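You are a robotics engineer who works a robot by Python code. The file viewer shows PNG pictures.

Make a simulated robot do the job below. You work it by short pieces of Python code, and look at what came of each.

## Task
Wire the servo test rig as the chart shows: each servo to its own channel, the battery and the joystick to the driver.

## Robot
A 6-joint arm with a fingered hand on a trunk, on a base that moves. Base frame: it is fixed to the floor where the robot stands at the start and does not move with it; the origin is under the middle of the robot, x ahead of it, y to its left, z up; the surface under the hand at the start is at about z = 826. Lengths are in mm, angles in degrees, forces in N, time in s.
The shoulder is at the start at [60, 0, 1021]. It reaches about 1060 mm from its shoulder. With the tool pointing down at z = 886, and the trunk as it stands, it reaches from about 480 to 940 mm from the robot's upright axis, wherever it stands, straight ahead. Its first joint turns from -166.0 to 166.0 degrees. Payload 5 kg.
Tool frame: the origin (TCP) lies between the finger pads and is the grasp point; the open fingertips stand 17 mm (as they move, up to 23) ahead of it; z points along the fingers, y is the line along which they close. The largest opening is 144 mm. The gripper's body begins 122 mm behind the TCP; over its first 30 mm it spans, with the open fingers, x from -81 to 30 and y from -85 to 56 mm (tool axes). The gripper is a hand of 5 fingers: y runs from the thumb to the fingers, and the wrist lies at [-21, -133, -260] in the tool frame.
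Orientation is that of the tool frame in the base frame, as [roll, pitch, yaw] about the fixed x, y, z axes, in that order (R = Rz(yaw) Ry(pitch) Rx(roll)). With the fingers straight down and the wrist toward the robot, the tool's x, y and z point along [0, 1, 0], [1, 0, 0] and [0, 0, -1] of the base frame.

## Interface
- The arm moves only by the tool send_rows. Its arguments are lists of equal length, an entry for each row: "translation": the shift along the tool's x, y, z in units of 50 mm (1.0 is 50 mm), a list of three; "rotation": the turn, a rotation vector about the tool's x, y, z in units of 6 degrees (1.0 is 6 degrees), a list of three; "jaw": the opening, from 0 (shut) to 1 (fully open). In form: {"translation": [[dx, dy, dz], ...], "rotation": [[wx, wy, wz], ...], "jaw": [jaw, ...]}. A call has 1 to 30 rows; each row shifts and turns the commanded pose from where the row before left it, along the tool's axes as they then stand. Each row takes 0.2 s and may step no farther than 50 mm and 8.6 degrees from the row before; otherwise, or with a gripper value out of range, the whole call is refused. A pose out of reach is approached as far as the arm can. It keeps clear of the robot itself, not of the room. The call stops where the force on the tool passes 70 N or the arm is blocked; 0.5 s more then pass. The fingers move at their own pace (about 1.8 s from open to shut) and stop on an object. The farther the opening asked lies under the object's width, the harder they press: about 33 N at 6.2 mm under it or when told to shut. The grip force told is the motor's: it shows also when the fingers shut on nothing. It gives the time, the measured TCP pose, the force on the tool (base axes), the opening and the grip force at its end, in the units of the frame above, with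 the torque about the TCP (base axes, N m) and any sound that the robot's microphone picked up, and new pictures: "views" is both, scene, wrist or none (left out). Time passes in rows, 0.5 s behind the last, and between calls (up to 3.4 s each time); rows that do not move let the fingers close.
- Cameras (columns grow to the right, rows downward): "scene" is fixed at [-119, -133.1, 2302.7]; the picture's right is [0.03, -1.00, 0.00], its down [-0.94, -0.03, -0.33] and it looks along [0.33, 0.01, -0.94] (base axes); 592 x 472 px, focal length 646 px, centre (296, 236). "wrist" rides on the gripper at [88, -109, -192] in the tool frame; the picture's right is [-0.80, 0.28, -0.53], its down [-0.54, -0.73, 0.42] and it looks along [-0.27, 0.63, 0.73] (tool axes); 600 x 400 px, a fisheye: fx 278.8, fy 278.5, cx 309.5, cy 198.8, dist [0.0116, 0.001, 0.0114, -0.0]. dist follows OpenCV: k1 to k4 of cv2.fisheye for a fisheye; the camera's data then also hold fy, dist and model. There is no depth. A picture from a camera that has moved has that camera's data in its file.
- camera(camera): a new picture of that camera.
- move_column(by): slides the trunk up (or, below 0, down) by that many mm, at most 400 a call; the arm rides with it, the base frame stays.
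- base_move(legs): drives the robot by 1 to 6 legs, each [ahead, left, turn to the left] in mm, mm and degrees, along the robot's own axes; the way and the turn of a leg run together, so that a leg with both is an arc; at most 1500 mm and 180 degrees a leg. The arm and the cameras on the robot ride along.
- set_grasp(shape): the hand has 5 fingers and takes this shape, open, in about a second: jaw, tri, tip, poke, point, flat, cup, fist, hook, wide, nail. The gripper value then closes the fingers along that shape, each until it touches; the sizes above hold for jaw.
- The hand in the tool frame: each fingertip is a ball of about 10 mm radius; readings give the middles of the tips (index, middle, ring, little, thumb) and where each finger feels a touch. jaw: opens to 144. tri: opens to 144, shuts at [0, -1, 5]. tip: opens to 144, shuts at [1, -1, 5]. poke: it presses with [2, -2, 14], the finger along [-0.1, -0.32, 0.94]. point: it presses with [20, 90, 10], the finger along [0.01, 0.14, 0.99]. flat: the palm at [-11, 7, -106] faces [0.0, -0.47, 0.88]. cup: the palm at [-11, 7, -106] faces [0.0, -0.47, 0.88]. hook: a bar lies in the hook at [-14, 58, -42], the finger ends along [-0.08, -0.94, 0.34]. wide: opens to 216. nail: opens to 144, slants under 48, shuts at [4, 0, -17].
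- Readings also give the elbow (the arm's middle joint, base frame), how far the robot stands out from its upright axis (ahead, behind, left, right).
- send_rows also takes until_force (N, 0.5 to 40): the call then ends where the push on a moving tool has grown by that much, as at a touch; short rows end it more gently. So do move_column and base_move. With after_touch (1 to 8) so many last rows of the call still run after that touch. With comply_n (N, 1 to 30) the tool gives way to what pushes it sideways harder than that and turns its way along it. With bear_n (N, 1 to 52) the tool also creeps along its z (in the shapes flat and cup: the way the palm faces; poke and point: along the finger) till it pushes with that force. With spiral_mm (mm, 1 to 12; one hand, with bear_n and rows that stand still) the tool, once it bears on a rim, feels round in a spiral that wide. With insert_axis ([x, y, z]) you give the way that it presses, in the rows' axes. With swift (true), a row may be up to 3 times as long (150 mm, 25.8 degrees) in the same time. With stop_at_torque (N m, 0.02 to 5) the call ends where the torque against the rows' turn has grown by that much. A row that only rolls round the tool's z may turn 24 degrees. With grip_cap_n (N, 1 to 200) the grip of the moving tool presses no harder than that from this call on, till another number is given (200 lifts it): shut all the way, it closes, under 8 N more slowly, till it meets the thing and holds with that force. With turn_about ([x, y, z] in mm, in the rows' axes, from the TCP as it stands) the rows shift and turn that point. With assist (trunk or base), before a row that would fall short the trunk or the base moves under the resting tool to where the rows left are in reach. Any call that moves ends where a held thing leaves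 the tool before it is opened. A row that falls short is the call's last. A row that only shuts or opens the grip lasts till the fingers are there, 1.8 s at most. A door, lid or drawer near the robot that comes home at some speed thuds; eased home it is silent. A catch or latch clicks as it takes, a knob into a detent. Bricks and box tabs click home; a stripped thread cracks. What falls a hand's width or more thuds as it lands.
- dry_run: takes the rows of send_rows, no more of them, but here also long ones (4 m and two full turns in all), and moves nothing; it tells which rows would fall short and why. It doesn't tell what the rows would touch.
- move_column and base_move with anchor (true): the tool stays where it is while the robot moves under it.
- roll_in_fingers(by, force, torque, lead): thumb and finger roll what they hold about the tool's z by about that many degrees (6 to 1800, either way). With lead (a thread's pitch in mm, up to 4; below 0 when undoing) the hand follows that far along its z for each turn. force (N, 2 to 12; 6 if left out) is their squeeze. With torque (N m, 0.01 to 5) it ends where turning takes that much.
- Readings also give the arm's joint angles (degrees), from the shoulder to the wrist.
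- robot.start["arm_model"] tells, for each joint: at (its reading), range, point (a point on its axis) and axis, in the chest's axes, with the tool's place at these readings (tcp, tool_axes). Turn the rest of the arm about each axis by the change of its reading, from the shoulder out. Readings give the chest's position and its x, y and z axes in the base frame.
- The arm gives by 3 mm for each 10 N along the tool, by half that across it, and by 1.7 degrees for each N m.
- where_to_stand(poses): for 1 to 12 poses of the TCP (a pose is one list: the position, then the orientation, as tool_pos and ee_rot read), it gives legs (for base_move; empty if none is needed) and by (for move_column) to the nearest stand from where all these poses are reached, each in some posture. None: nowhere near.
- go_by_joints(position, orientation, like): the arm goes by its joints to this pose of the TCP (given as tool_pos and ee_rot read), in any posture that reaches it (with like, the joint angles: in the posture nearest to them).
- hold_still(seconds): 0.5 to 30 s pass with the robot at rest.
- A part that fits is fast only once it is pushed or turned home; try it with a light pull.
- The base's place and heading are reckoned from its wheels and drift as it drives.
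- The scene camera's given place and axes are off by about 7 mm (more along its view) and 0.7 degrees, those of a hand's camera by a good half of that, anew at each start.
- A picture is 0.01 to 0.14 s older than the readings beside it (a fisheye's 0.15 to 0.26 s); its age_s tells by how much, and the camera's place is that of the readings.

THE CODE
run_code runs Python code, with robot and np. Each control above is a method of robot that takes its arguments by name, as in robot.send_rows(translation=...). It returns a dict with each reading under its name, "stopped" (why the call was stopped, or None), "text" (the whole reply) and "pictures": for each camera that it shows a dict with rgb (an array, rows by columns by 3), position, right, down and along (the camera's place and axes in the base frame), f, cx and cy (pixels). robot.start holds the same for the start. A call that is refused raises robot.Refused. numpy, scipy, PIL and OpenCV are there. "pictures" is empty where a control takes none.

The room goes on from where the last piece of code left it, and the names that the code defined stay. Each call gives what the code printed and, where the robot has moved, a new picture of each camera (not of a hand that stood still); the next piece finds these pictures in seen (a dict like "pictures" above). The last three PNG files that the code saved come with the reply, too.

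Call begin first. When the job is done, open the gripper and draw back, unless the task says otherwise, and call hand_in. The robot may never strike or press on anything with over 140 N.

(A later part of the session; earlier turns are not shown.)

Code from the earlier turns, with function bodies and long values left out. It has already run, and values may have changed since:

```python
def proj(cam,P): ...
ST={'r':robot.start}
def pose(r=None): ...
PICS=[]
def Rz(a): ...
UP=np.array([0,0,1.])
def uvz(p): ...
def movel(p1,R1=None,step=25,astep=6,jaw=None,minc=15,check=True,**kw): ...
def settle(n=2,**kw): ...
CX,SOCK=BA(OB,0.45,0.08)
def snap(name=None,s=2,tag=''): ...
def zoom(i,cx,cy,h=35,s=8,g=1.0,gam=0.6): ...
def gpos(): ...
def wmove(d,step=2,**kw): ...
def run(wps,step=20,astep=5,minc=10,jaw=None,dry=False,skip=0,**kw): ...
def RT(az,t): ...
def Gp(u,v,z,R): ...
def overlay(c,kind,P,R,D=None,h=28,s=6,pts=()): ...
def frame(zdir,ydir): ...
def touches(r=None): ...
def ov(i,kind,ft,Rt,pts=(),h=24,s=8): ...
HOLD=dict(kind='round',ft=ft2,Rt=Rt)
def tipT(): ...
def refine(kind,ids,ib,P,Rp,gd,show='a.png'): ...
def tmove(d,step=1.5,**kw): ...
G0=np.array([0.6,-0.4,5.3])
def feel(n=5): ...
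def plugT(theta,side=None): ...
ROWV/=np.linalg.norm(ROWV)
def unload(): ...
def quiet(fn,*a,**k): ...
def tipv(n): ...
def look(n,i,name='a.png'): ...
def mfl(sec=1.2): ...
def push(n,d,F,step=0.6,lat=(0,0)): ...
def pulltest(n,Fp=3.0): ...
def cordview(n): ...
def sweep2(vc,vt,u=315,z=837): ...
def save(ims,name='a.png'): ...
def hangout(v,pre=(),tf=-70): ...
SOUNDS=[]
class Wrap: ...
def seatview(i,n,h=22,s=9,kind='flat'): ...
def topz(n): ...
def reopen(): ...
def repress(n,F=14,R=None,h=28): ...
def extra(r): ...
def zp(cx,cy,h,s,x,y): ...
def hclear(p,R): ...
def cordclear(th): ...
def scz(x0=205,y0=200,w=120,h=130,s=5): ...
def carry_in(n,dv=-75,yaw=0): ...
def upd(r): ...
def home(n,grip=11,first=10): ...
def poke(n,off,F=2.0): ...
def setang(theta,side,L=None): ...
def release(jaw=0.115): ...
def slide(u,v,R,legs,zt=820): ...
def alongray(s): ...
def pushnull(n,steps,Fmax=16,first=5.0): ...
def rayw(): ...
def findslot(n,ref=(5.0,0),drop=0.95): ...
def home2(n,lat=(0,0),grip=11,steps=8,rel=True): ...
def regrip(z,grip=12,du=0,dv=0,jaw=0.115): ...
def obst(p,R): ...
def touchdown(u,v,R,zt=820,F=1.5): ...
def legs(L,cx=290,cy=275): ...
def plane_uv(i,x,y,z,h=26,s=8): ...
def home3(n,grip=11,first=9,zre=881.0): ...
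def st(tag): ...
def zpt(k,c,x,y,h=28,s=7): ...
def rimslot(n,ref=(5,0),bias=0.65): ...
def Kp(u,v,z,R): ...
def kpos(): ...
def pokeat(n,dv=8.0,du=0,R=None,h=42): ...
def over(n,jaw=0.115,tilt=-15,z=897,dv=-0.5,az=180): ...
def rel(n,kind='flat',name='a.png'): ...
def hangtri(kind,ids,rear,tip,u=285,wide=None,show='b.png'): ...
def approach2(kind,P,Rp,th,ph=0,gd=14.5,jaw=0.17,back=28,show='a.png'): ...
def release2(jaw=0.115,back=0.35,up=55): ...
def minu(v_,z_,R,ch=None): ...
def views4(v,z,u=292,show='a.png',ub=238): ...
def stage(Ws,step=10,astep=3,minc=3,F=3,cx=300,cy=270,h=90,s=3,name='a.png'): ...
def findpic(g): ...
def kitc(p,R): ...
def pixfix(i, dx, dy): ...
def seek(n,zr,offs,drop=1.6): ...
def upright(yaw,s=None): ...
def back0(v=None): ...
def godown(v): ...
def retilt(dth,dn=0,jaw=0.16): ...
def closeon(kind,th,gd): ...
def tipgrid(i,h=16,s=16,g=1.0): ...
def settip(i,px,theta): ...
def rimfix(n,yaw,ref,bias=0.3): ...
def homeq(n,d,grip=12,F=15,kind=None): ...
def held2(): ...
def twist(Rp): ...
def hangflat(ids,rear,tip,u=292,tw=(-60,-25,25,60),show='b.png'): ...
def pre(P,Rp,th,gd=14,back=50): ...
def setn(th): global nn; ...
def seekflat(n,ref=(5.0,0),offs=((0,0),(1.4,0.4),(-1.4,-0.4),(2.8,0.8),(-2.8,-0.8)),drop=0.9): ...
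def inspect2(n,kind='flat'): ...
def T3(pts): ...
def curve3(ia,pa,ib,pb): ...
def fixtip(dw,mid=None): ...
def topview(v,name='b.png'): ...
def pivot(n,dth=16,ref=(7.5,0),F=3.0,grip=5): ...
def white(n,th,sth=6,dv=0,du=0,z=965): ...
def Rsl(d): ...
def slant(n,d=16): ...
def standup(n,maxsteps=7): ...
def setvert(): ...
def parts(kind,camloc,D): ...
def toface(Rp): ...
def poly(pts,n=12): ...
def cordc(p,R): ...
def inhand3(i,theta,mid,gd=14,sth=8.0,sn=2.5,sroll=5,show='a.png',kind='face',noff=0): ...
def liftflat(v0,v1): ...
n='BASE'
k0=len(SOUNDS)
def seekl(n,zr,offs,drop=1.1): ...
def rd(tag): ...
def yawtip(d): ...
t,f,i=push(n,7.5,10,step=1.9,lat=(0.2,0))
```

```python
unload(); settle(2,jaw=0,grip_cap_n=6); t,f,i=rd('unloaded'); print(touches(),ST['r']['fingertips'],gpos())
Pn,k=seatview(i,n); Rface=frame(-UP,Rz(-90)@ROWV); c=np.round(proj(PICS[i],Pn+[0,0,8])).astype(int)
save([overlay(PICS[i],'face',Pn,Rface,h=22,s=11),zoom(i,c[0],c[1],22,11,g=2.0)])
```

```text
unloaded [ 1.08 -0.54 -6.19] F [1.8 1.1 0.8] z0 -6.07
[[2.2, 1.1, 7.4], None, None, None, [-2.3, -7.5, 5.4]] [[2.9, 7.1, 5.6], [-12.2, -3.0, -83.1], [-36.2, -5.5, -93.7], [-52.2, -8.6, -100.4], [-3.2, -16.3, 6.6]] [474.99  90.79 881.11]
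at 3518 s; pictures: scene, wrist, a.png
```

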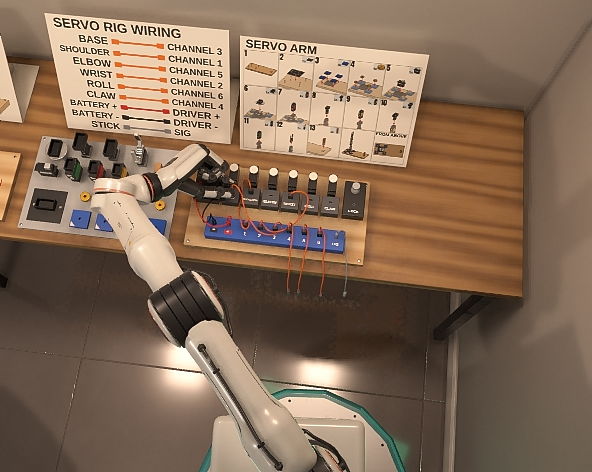

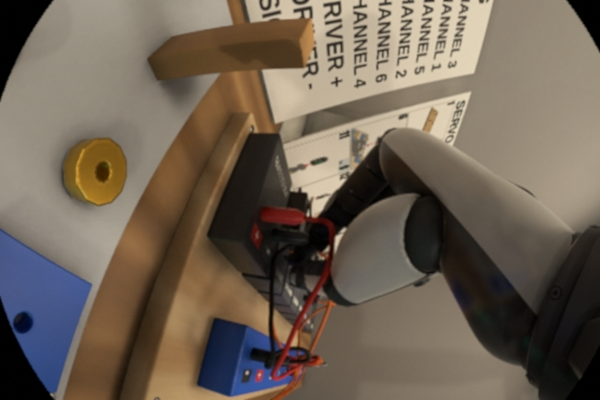

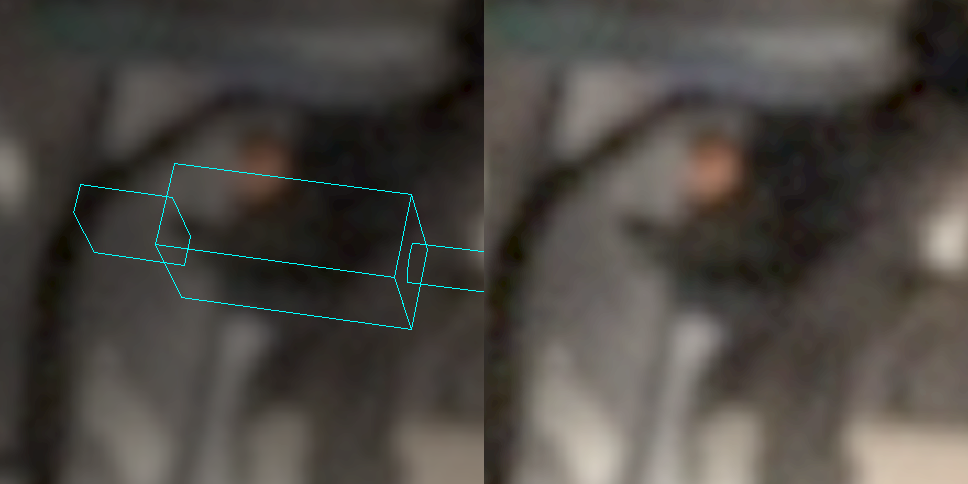

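```python
def Rhand(yaw,th): return Rz(yaw)@frame(-UP,ROWV)@plugT(th).T
def recentre(n,R,z,jaw=0.105,dry=False):
    s_=SOCK[n]; i=snap(); Pn,k=seatview(i,n); g=uvz(Pn)+[0,0,z]
    if dry: run([Gp(*g,R)],step=2,astep=2,dry=True); return
    settle(4,jaw=jaw); ia=snap(); print(touches())
    r=run([Gp(*g,R)],step=2,astep=2,minc=-30,until_force=3); settle(2)
    for it in range(2):
        i=snap(); Pn,k=seatview(i,n); p,R_=PICS[i]['pose']; e=uvz(Pn)+[0,0,z]-uvz(p+R_@G0); print(e,k,touches())
        if np.linalg.norm(e)<0.9: break
        quiet(wmove,e*0.8,step=1,until_force=3); settle(2)
    ims=[]
    for i in (ia,snap()):
        Pn,k=seatview(i,n); c=np.round(proj(PICS[i],Pn+[0,0,8])).astype(int); ims+=[overlay(PICS[i],'flat',Pn,frame(-UP,ROWV),h=22,s=10),zoom(i,c[0],c[1],22,10,g=1.8)]
    save(ims)
recentre(n,Rhand(-90,30),19.5,dry=True); recentre(n,Rhand(-90,30),19.5)
```

```text
13 E 0.0 dq 3.0 {'table': (50, 1, 0), 'rwall': (592, 21, 12), 'bwall': (287, 4, 0), 'chart': (120, 3, 0), 'rig': (-5, 1, 0), 'kit': (24, 19, 0)}
[[-37.  68.  59. 141. -92. -86.]
 [-37.  64.  65. 138. -87. -86.]
 [-36.  61.  70. 136. -81. -85.]
 [-35.  58.  74. 134. -76. -85.]
 [-35.  55.  79. 131. -70. -84.]
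 [-34.  52.  83. 128. -65. -83.]
 [-33.  49.  86. 125. -59. -82.]] [-33.  49.  86. 125. -59. -82.]
[[5.1, 23.3, 13.8], None, None, None, None]
  >> stopped in row 4: force
[-1.5   3.4   1.09] 4 [[5.3, 22.8, 15.9], None, None, None, None]
[-0.95  0.26  0.42] 5 None
at 3525 s; pictures: scene, wrist, a.png
```

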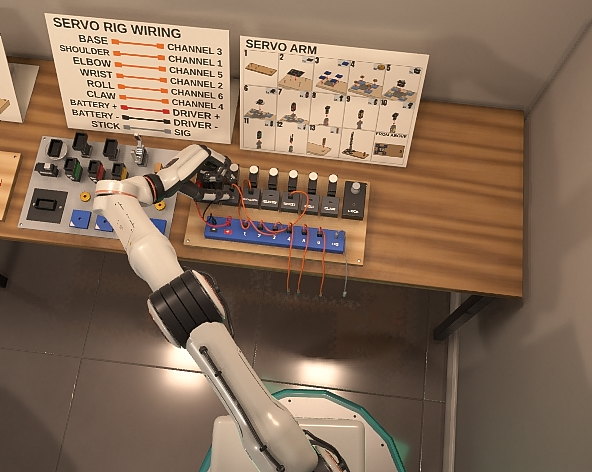

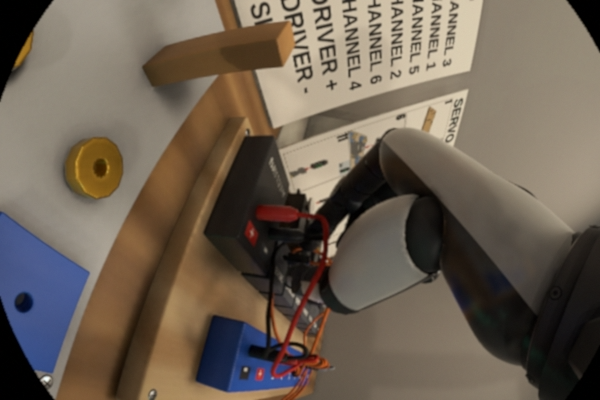

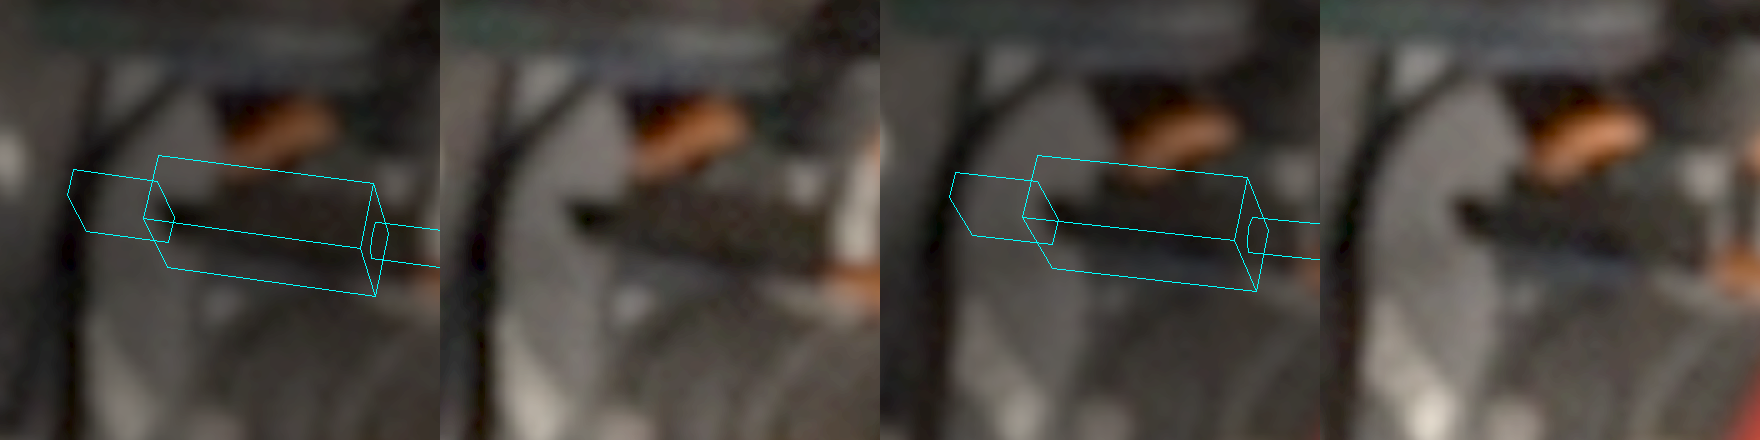

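```python
i=snap(); Pn,k=seatview(i,n); g=uvz(Pn)+[-1.5,0,21.0]
r=run([Gp(*(gpos()+[-0.8,0,1.5]),pose()[1]),Gp(*g,Rhand(-90,30))],step=2,astep=2,minc=-30,until_force=3); settle(2); print(r['stopped'],touches(),mfl(0.5))
def showseat(n,name='a.png'):
    i=snap(); Pn,k=seatview(i,n); p,R_=PICS[i]['pose']; d=uvz(p+R_@G0)-uvz(Pn); print('rel',d,k); c=np.round(proj(PICS[i],Pn+[0,0,8])).astype(int)
    save([overlay(PICS[i],'flat',Pn,frame(-UP,ROWV),h=24,s=11),zoom(i,c[0],c[1],24,11,g=1.8)],name); return d
d=showseat(n); print(ST['r']['fingertips'])
```

```text
None None [0.  0.1 0. ]
rel [-3.08 -0.36 20.36] 8
[[1.3, 17.8, 6.1], [-11.8, -5.6, -65.6], [-35.1, -9.6, -78.7], [-52.4, -12.0, -88.3], [-0.2, -19.0, 5.6]]
at 3528 s; pictures: scene, wrist, a.png
```

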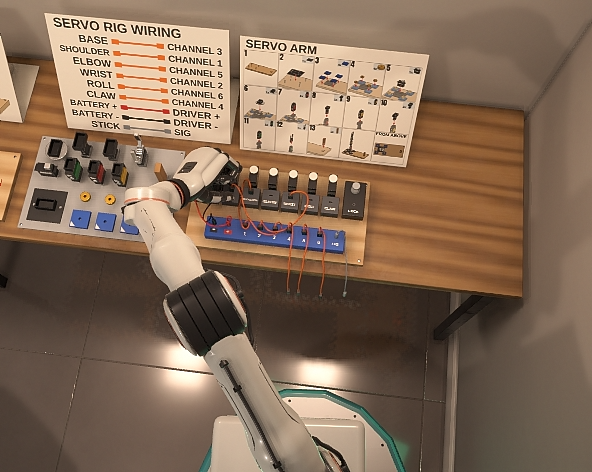

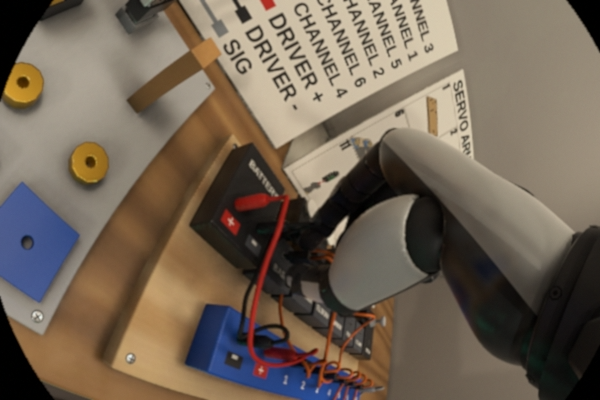

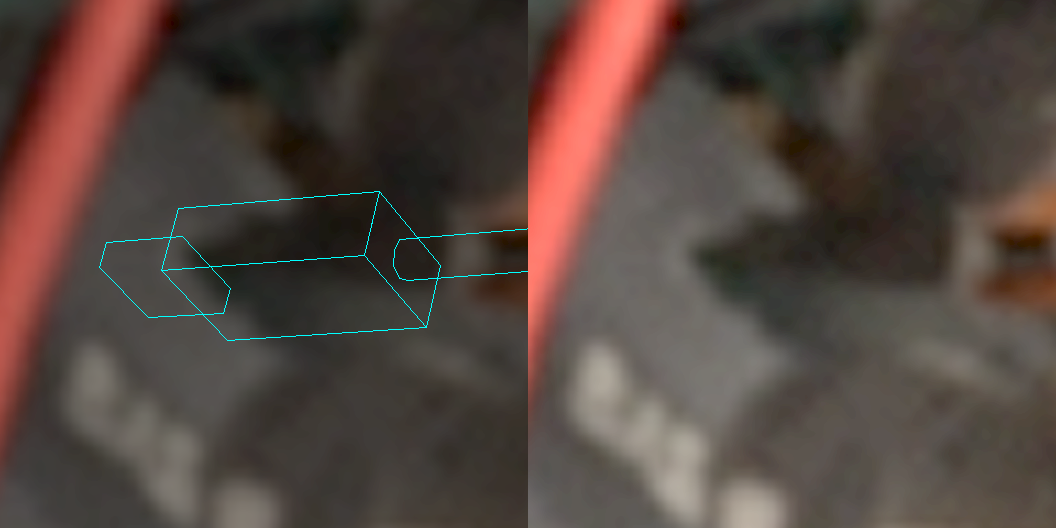

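```python
wmove([1.5,0.3,0],step=0.8); settle(6,jaw=0,grip_cap_n=6); tc=feel(3); print(mfl(0.5)); d=showseat(n,'b.png')
ymid=tc[0][:,1].mean()-G0[1]; e=np.array([-(d[0]+ymid),-d[1],0]); print(e); wmove(e*0.9,step=0.7); settle(2,jaw=0,grip_cap_n=11); tc=feel(3); print(mfl(0.5)); d=showseat(n)
```

```text
touch [ 1.27  3.73  5.93  0.7  -4.1   5.1 ] tips [  2.4  12.2   5.5   0.9 -12.9   4. ] rel [-1.13 -8.47  0.43 -0.2   8.8   1.1 ] w 2.4 g 5.4
[ 0.04 -0.04 -0.27]
rel [-1.02  0.7  20.93] 8
[ 0.8 -0.7  0. ]
touch [ 0.93  4.17  5.    0.67 -3.73  5.1 ] tips [  2.3  10.8   5.8   0.3 -12.2   4.6] rel [-1.37 -6.63 -0.8   0.37  8.47  0.5 ] w 3.3 g 10.9
[-0.48 -0.36 -0.1 ]
rel [-0.18  0.73 20.66] 7
at 3536 s; pictures: scene, wrist, b.png, a.png
```

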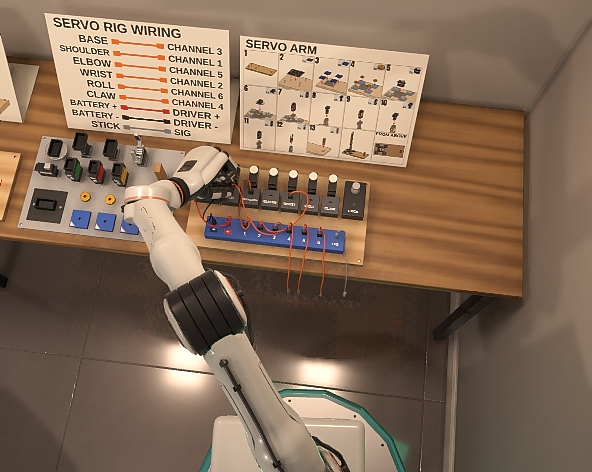

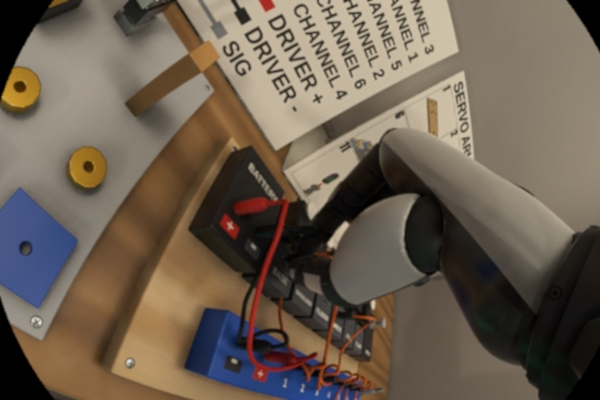

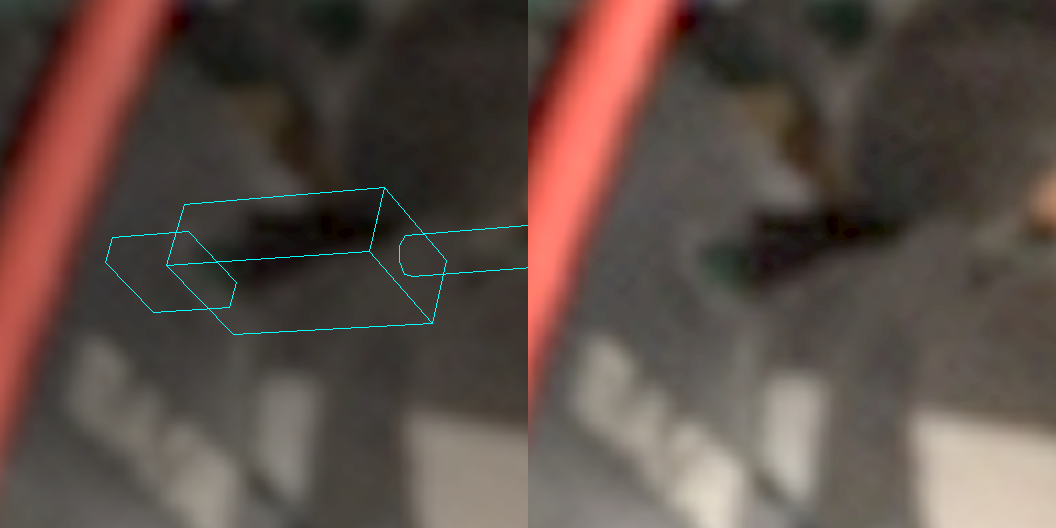

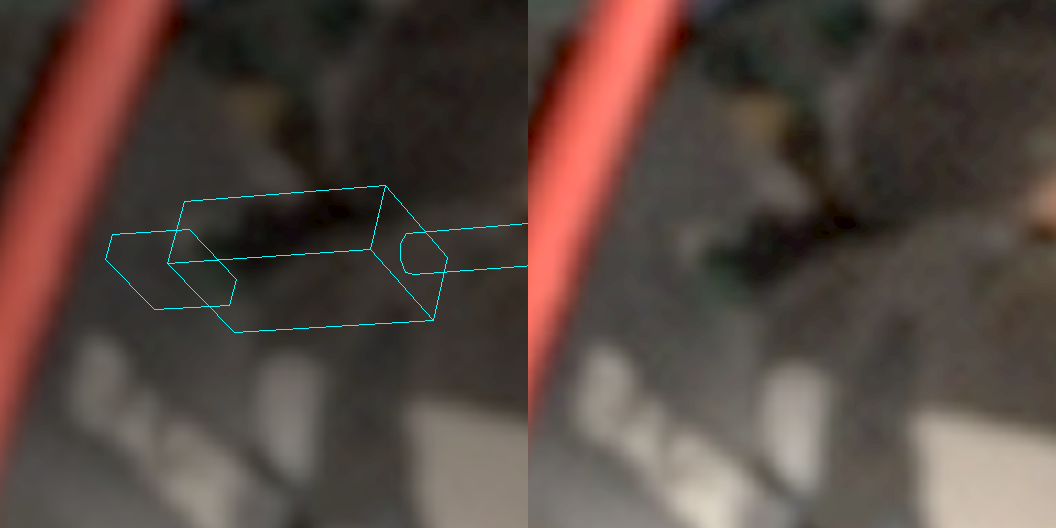

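```python
r=wmove([0,-0.3,-10.5],step=1.75,until_force=17); st('push'); print(ST['r']['fingertips']); d=showseat(n)
```

```text
>> heard: snap
push [473.01  96.85 880.01] [-0.75  2.51  9.97] [1.3, 5.0, 4.9] [-0.2, -3.0, 5.2] [(3538.2, 'heard: snap')]
[[2.0, 11.7, 5.7], [-12.4, -2.3, -83.2], [-34.9, -6.2, -93.2], [-52.2, -6.6, -99.9], [-1.0, -12.8, 3.5]]
rel [ 0.69  2.1  15.56] 7
at 3539 s; pictures: scene, wrist, a.png
```

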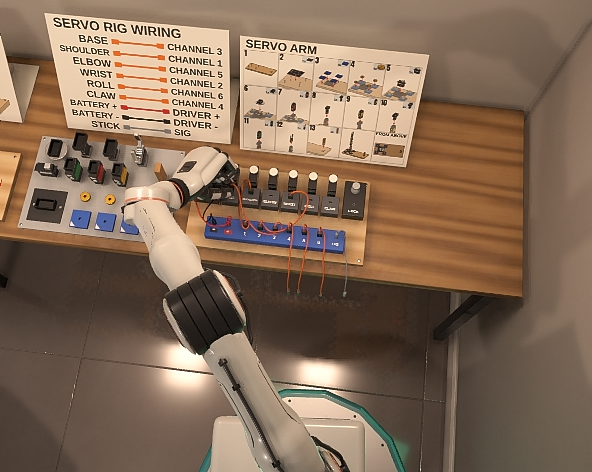

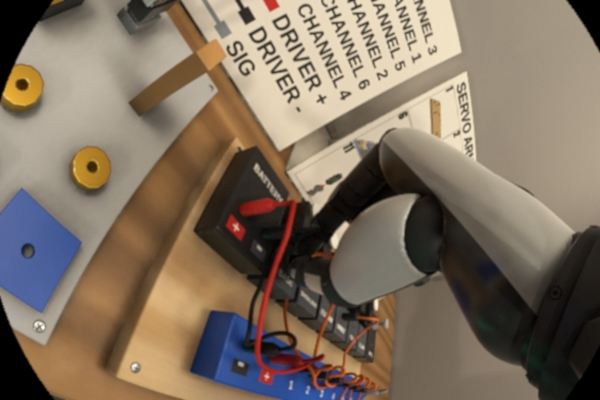

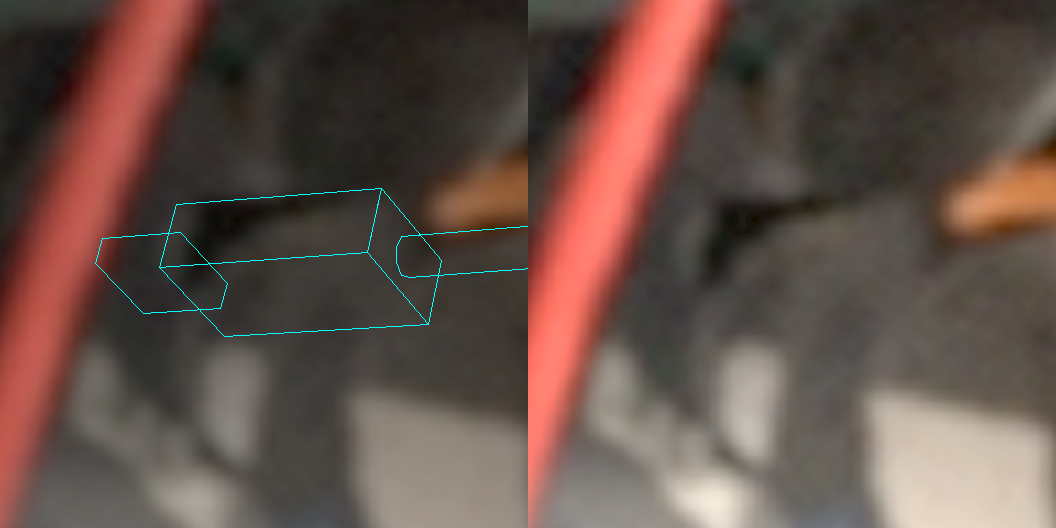

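```python
k0=len(SOUNDS)
ok=release2(jaw=0.10,back=0.5,up=45); print(ok,gpos(),SOUNDS[k0:],touches())
i=snap(); save([zoom(i,300,260,110,4)],'a.png')
```

```text
True [471.78 117.63 926.6 ] [] None
at 3547 s; pictures: scene, wrist, a.png
```

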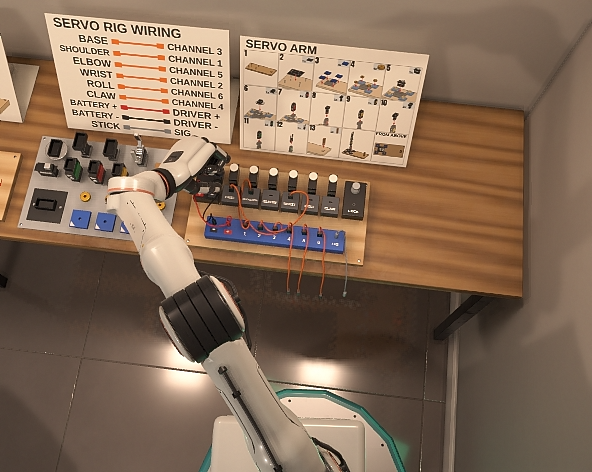

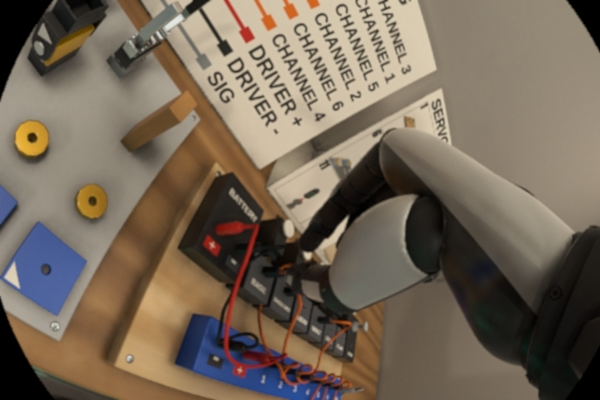

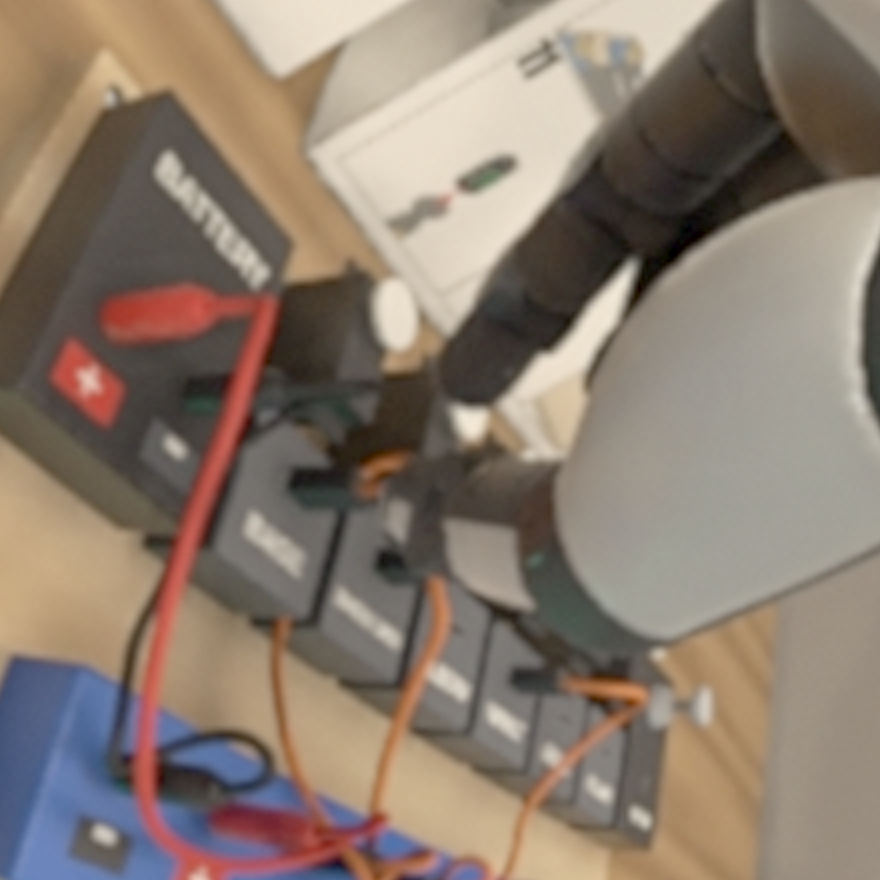

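```python
back0(20); i=topview(20,'a.png'); print(SOUNDS[k0:]); i2=topview(-90,'b.png')
```

```text
[]
at 3559 s; pictures: scene, wrist, a.png, b.png
```

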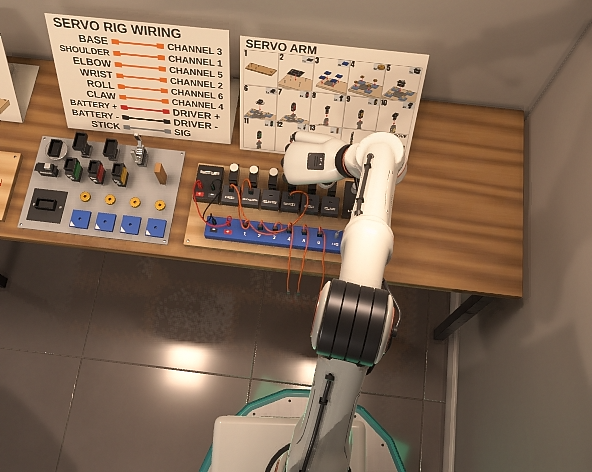

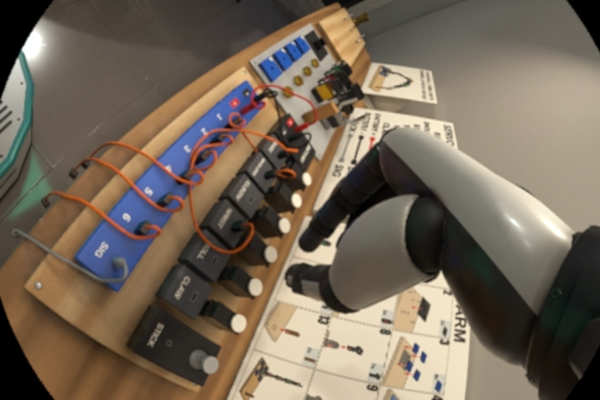

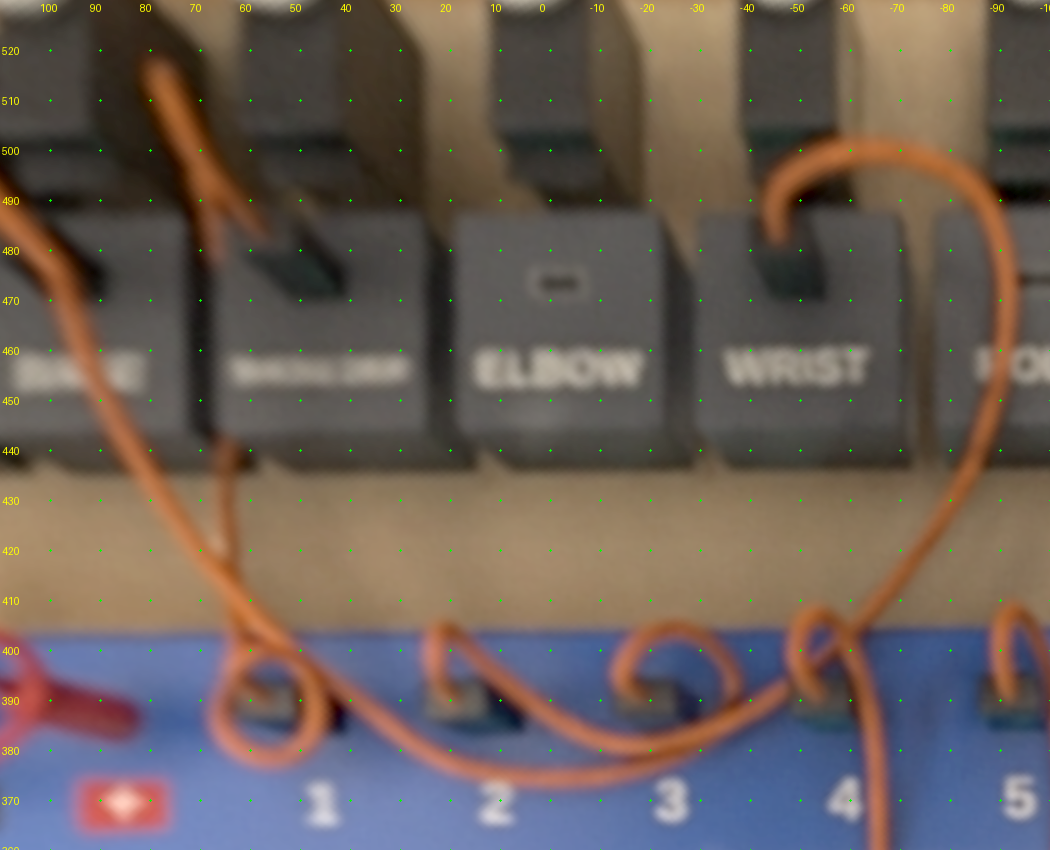

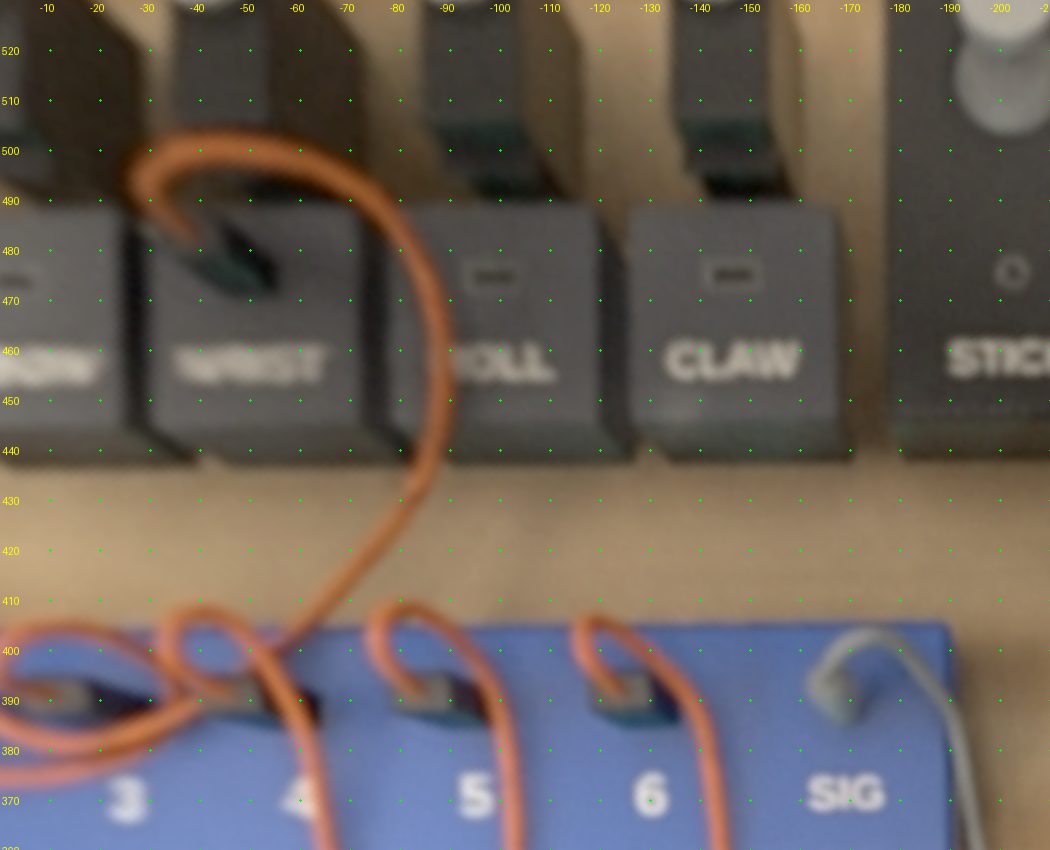

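```python
godown(-70); ids=views4(-148,690,u=286); print(ids)
```

```text
[997, 998, 999]
at 3570 s; pictures: scene, wrist, a.png
```

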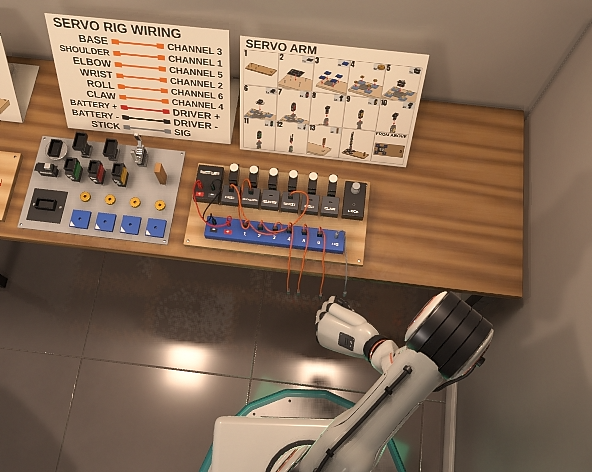

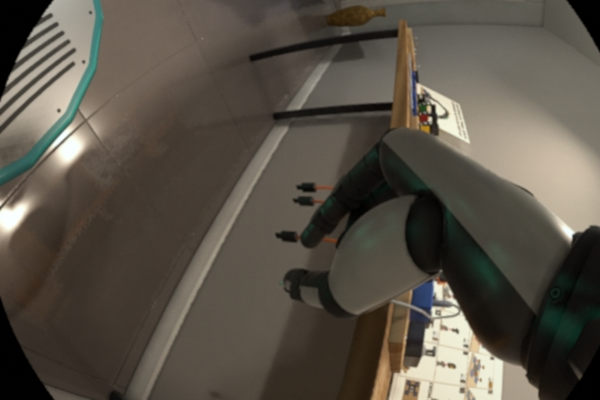

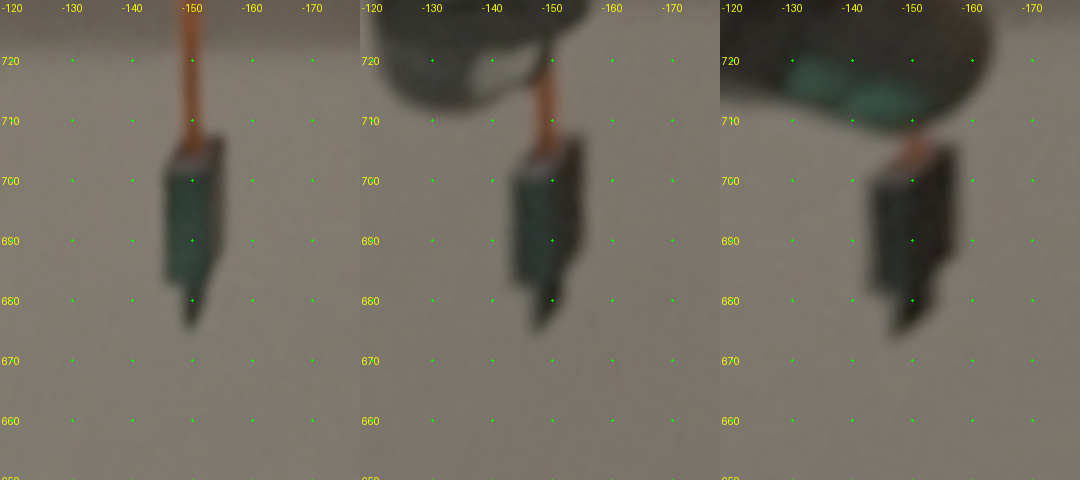

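```python
P,Rp=hangflat(ids,[(-150.2,704.5),(-149.2,704),(-150.3,702.8)],[(-150,677.5),(-149,677),(-149.5,676)],u=286,tw=(-80,-60,60,80))
```

```text
rear [ 286.61 -149.7   703.43] [0.8, 0.7, 0.8] tip [ 285.5  -149.76  677.17] [0.6, 0.5, 0.6] len 26.3
-80 front [ 286.25 -150.41  685.34] axis [ 0.04 -0.   -1.  ] wide [ 0.99 -0.13  0.04] twist 82 err 6.03
-60 front [ 286.3  -150.42  685.25] axis [ 0.05 -0.   -1.  ] wide [ 0.99 -0.13  0.05] twist 83 err 6.23
60 front [ 286.26 -150.43  685.27] axis [ 0.05 -0.   -1.  ] wide [-0.99  0.13 -0.05] twist 83 err 6.03
80 front [ 286.26 -150.43  685.27] axis [ 0.04 -0.   -1.  ] wide [-0.99  0.13 -0.04] twist 83 err 6.03
at 3570 s; pictures: b.png
```

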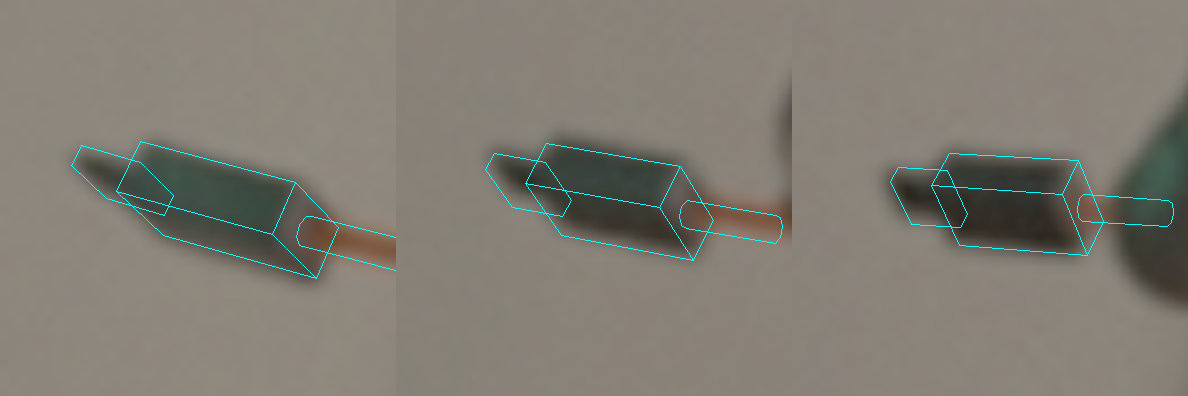

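```python
Rf=toface(Rp); TH=50; setn(TH); pre(P,Rf,TH); ia,ib=approach2('face',P,Rf,TH,gd=14,show='b.png'); P2,Rp2,ft,Rt,off=refine('face',ids,ib,P,Rf,14)
```

```text
off [-0.67  0.25 -1.39] None
front [ 285.6  -150.28  685.87] axis [ 0.05 -0.   -1.  ] wide [0.04 1.   0.  ] err 5.7
grip point off [-0.83  0.41 -2.42] axis [ 0.75 -0.11  0.65] wide [ 0.15  0.99 -0.  ] err 4.1
at 3576 s; pictures: scene, wrist, b.png, a.png
```

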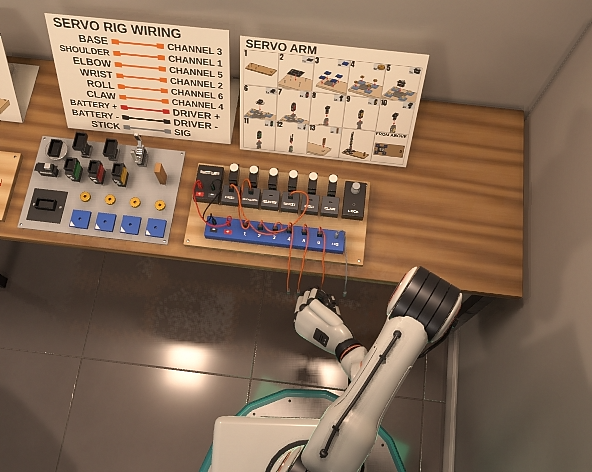

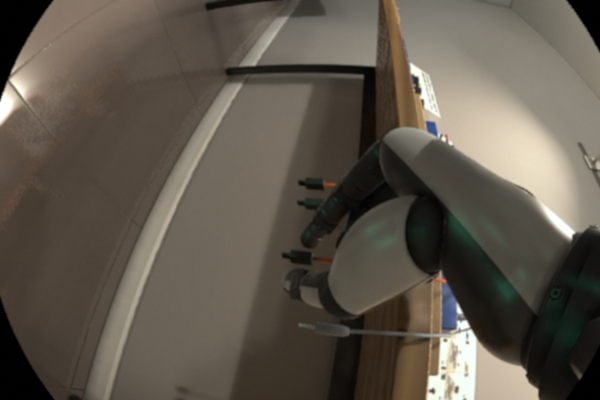

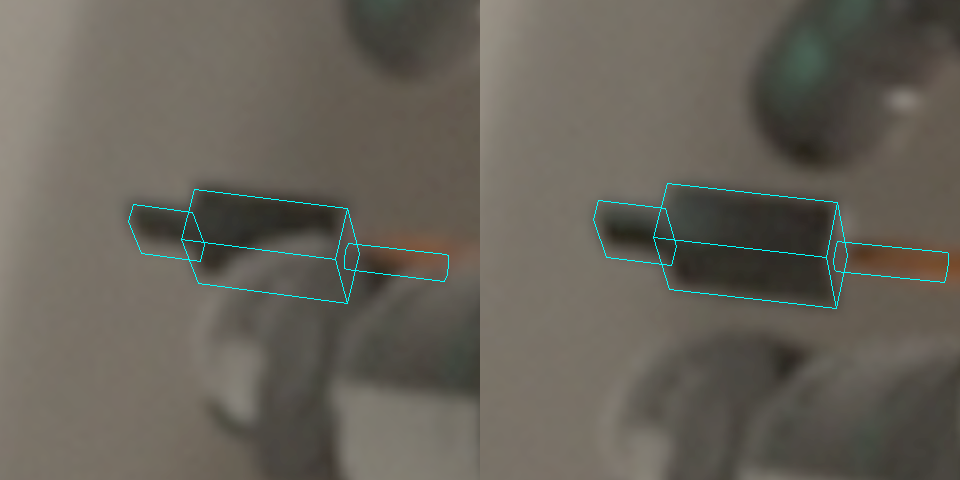

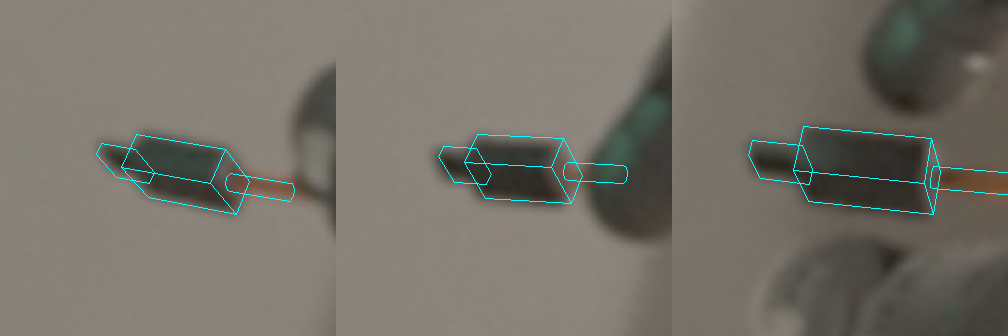

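```python
tmove(off*0.85); settle(3); ib=snap(); settle(6,jaw=0,grip_cap_n=6); tc=feel(4); i=snap()
inhand3(i,50,tc[0].mean(0),show=None); save([zoom(ib,297,260,26,10),ov(i,'face',HOLD['ft'],HOLD['Rt'],h=26,s=10),zoom(i,297,260,26,10)])
```

```text
touch [ 0.9   2.1   4.8   0.35 -5.82  4.12] tips [  2.1  10.1   6.1   0.2 -11.6   4. ] rel [-1.2  -8.   -1.3   0.15  5.78  0.12] w 2.4 g 5.8
in hand: theta 49.1 side -9.9 gd 15.2 noff 0.5 roll -6.0 tip [17.23 -5.92 19.55] err 12.7
at 3583 s; pictures: scene, wrist, a.png
```

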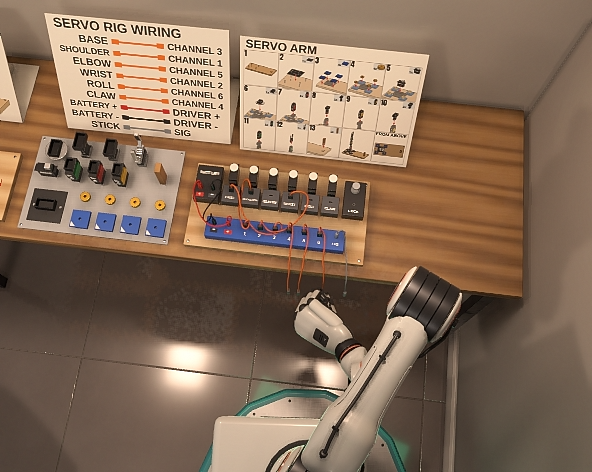

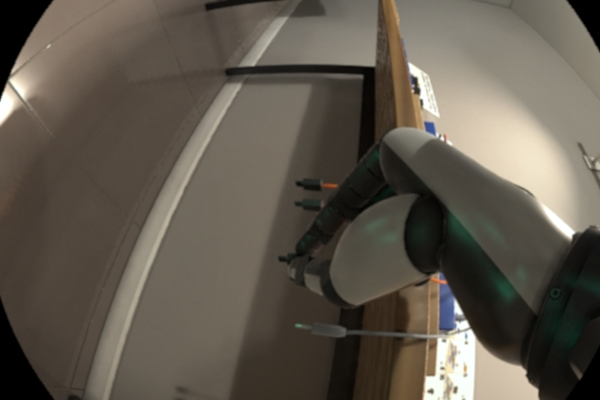

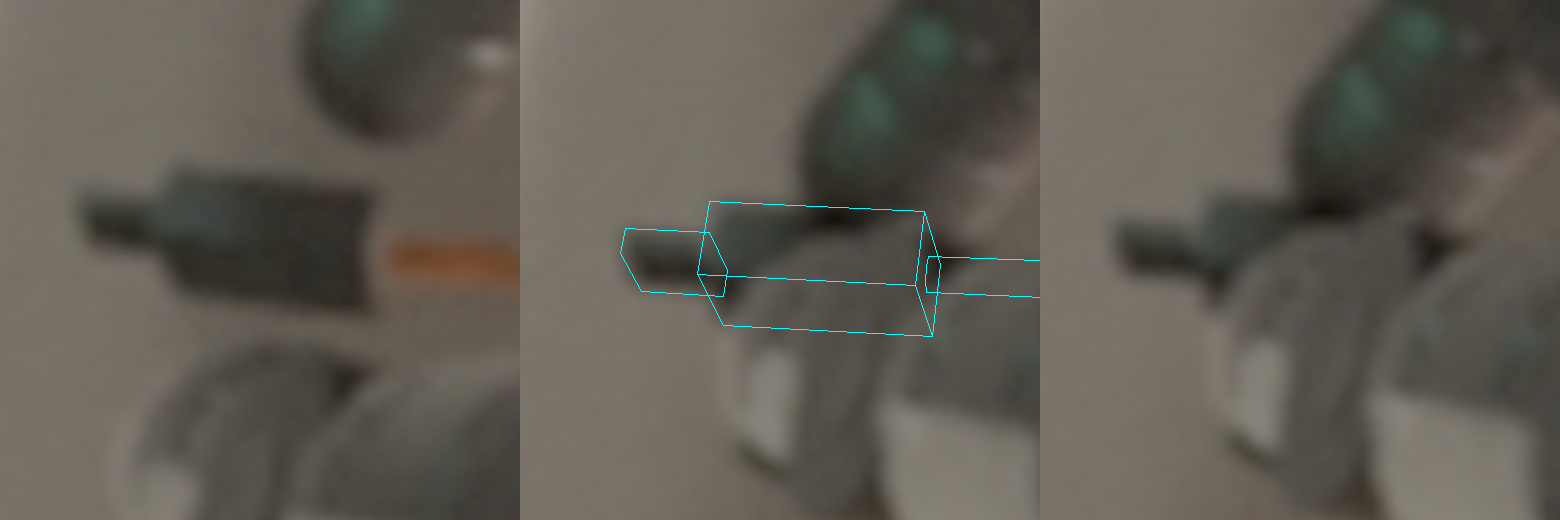

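```python
k0=len(SOUNDS); ok=liftflat(-145,-125); print(ok,SOUNDS[k0:])
```

```text
[ 260. -146.  764.] [ 0.  -0.4 -0.7] None
[ 264. -146.  862.] [-0.1  0.1  0.1] None
[ 325. -138.  969.] [-0.   0.4 -0.7] None
True []
at 3604 s; pictures: scene, wrist, b.png
```

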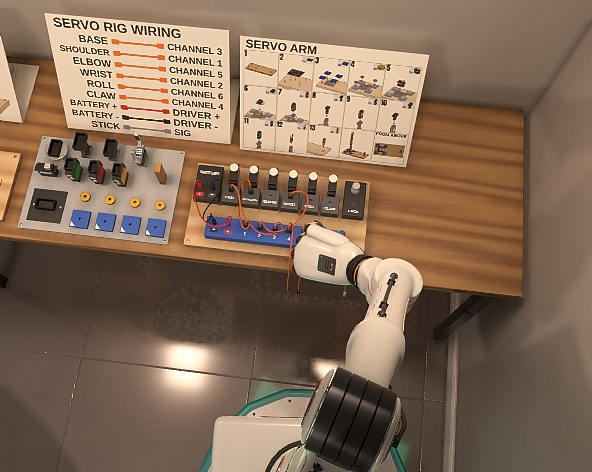

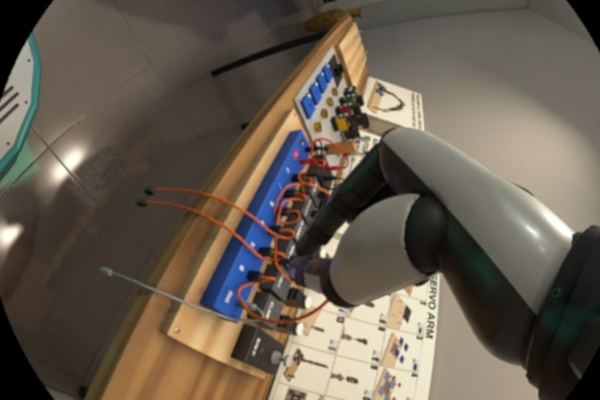

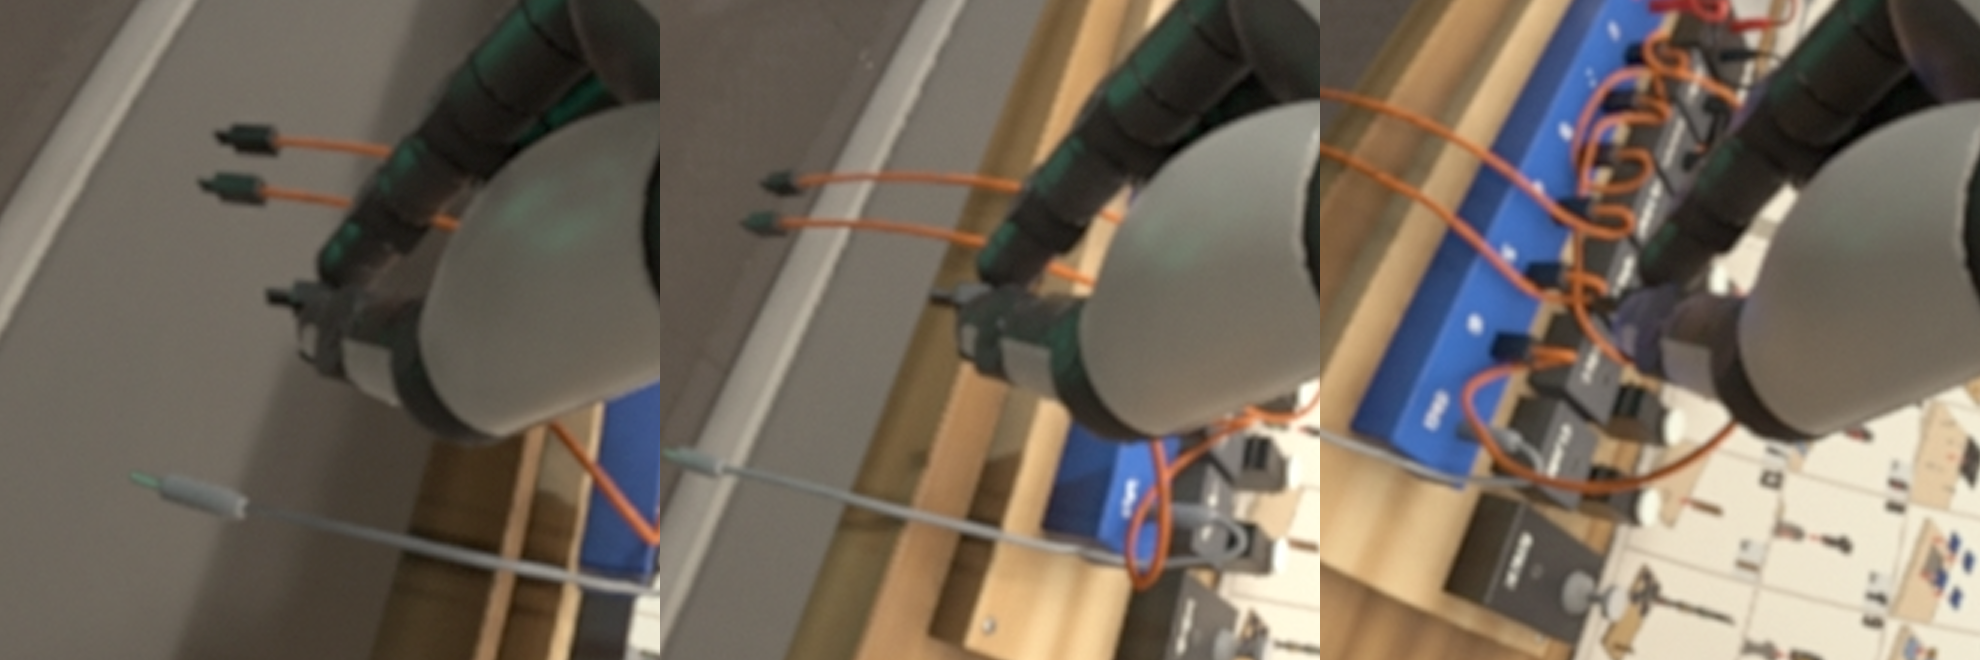

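```python
s_=SOCK['ROLL']; print(s_)
ok=stage([[Gp(390,-115,1008,RT(180,-45))],[Gp(s_[0]-10,s_[1],975,RT(180,-45))]],h=110,name='b.png')
settle(2); tc=feel(3); i=snap(); inhand3(i,49,tc[0].mean(0),gd=15)
```

```text
[475.06 -97.75 863.97]
[ 388. -113. 1008.] [-0.5 -0.7  0.1] None
[467. -98. 977.] [ 0.6  0.8 -0.7] None
touch [ 1.33  2.07  5.2   0.27 -6.13  4.3 ] tips [  2.1  10.1   6.1  -0.6 -11.7   3.9] rel [-0.77 -8.03 -0.9   0.87  5.57  0.4 ] w 2.4 g 5.8
in hand: theta 52.6 side -7.1 gd 17.7 noff 2.9 roll -1.9 tip [18.98 -5.32 22.31] err 19.0
at 3622 s; pictures: scene, wrist, b.png, a.png
```

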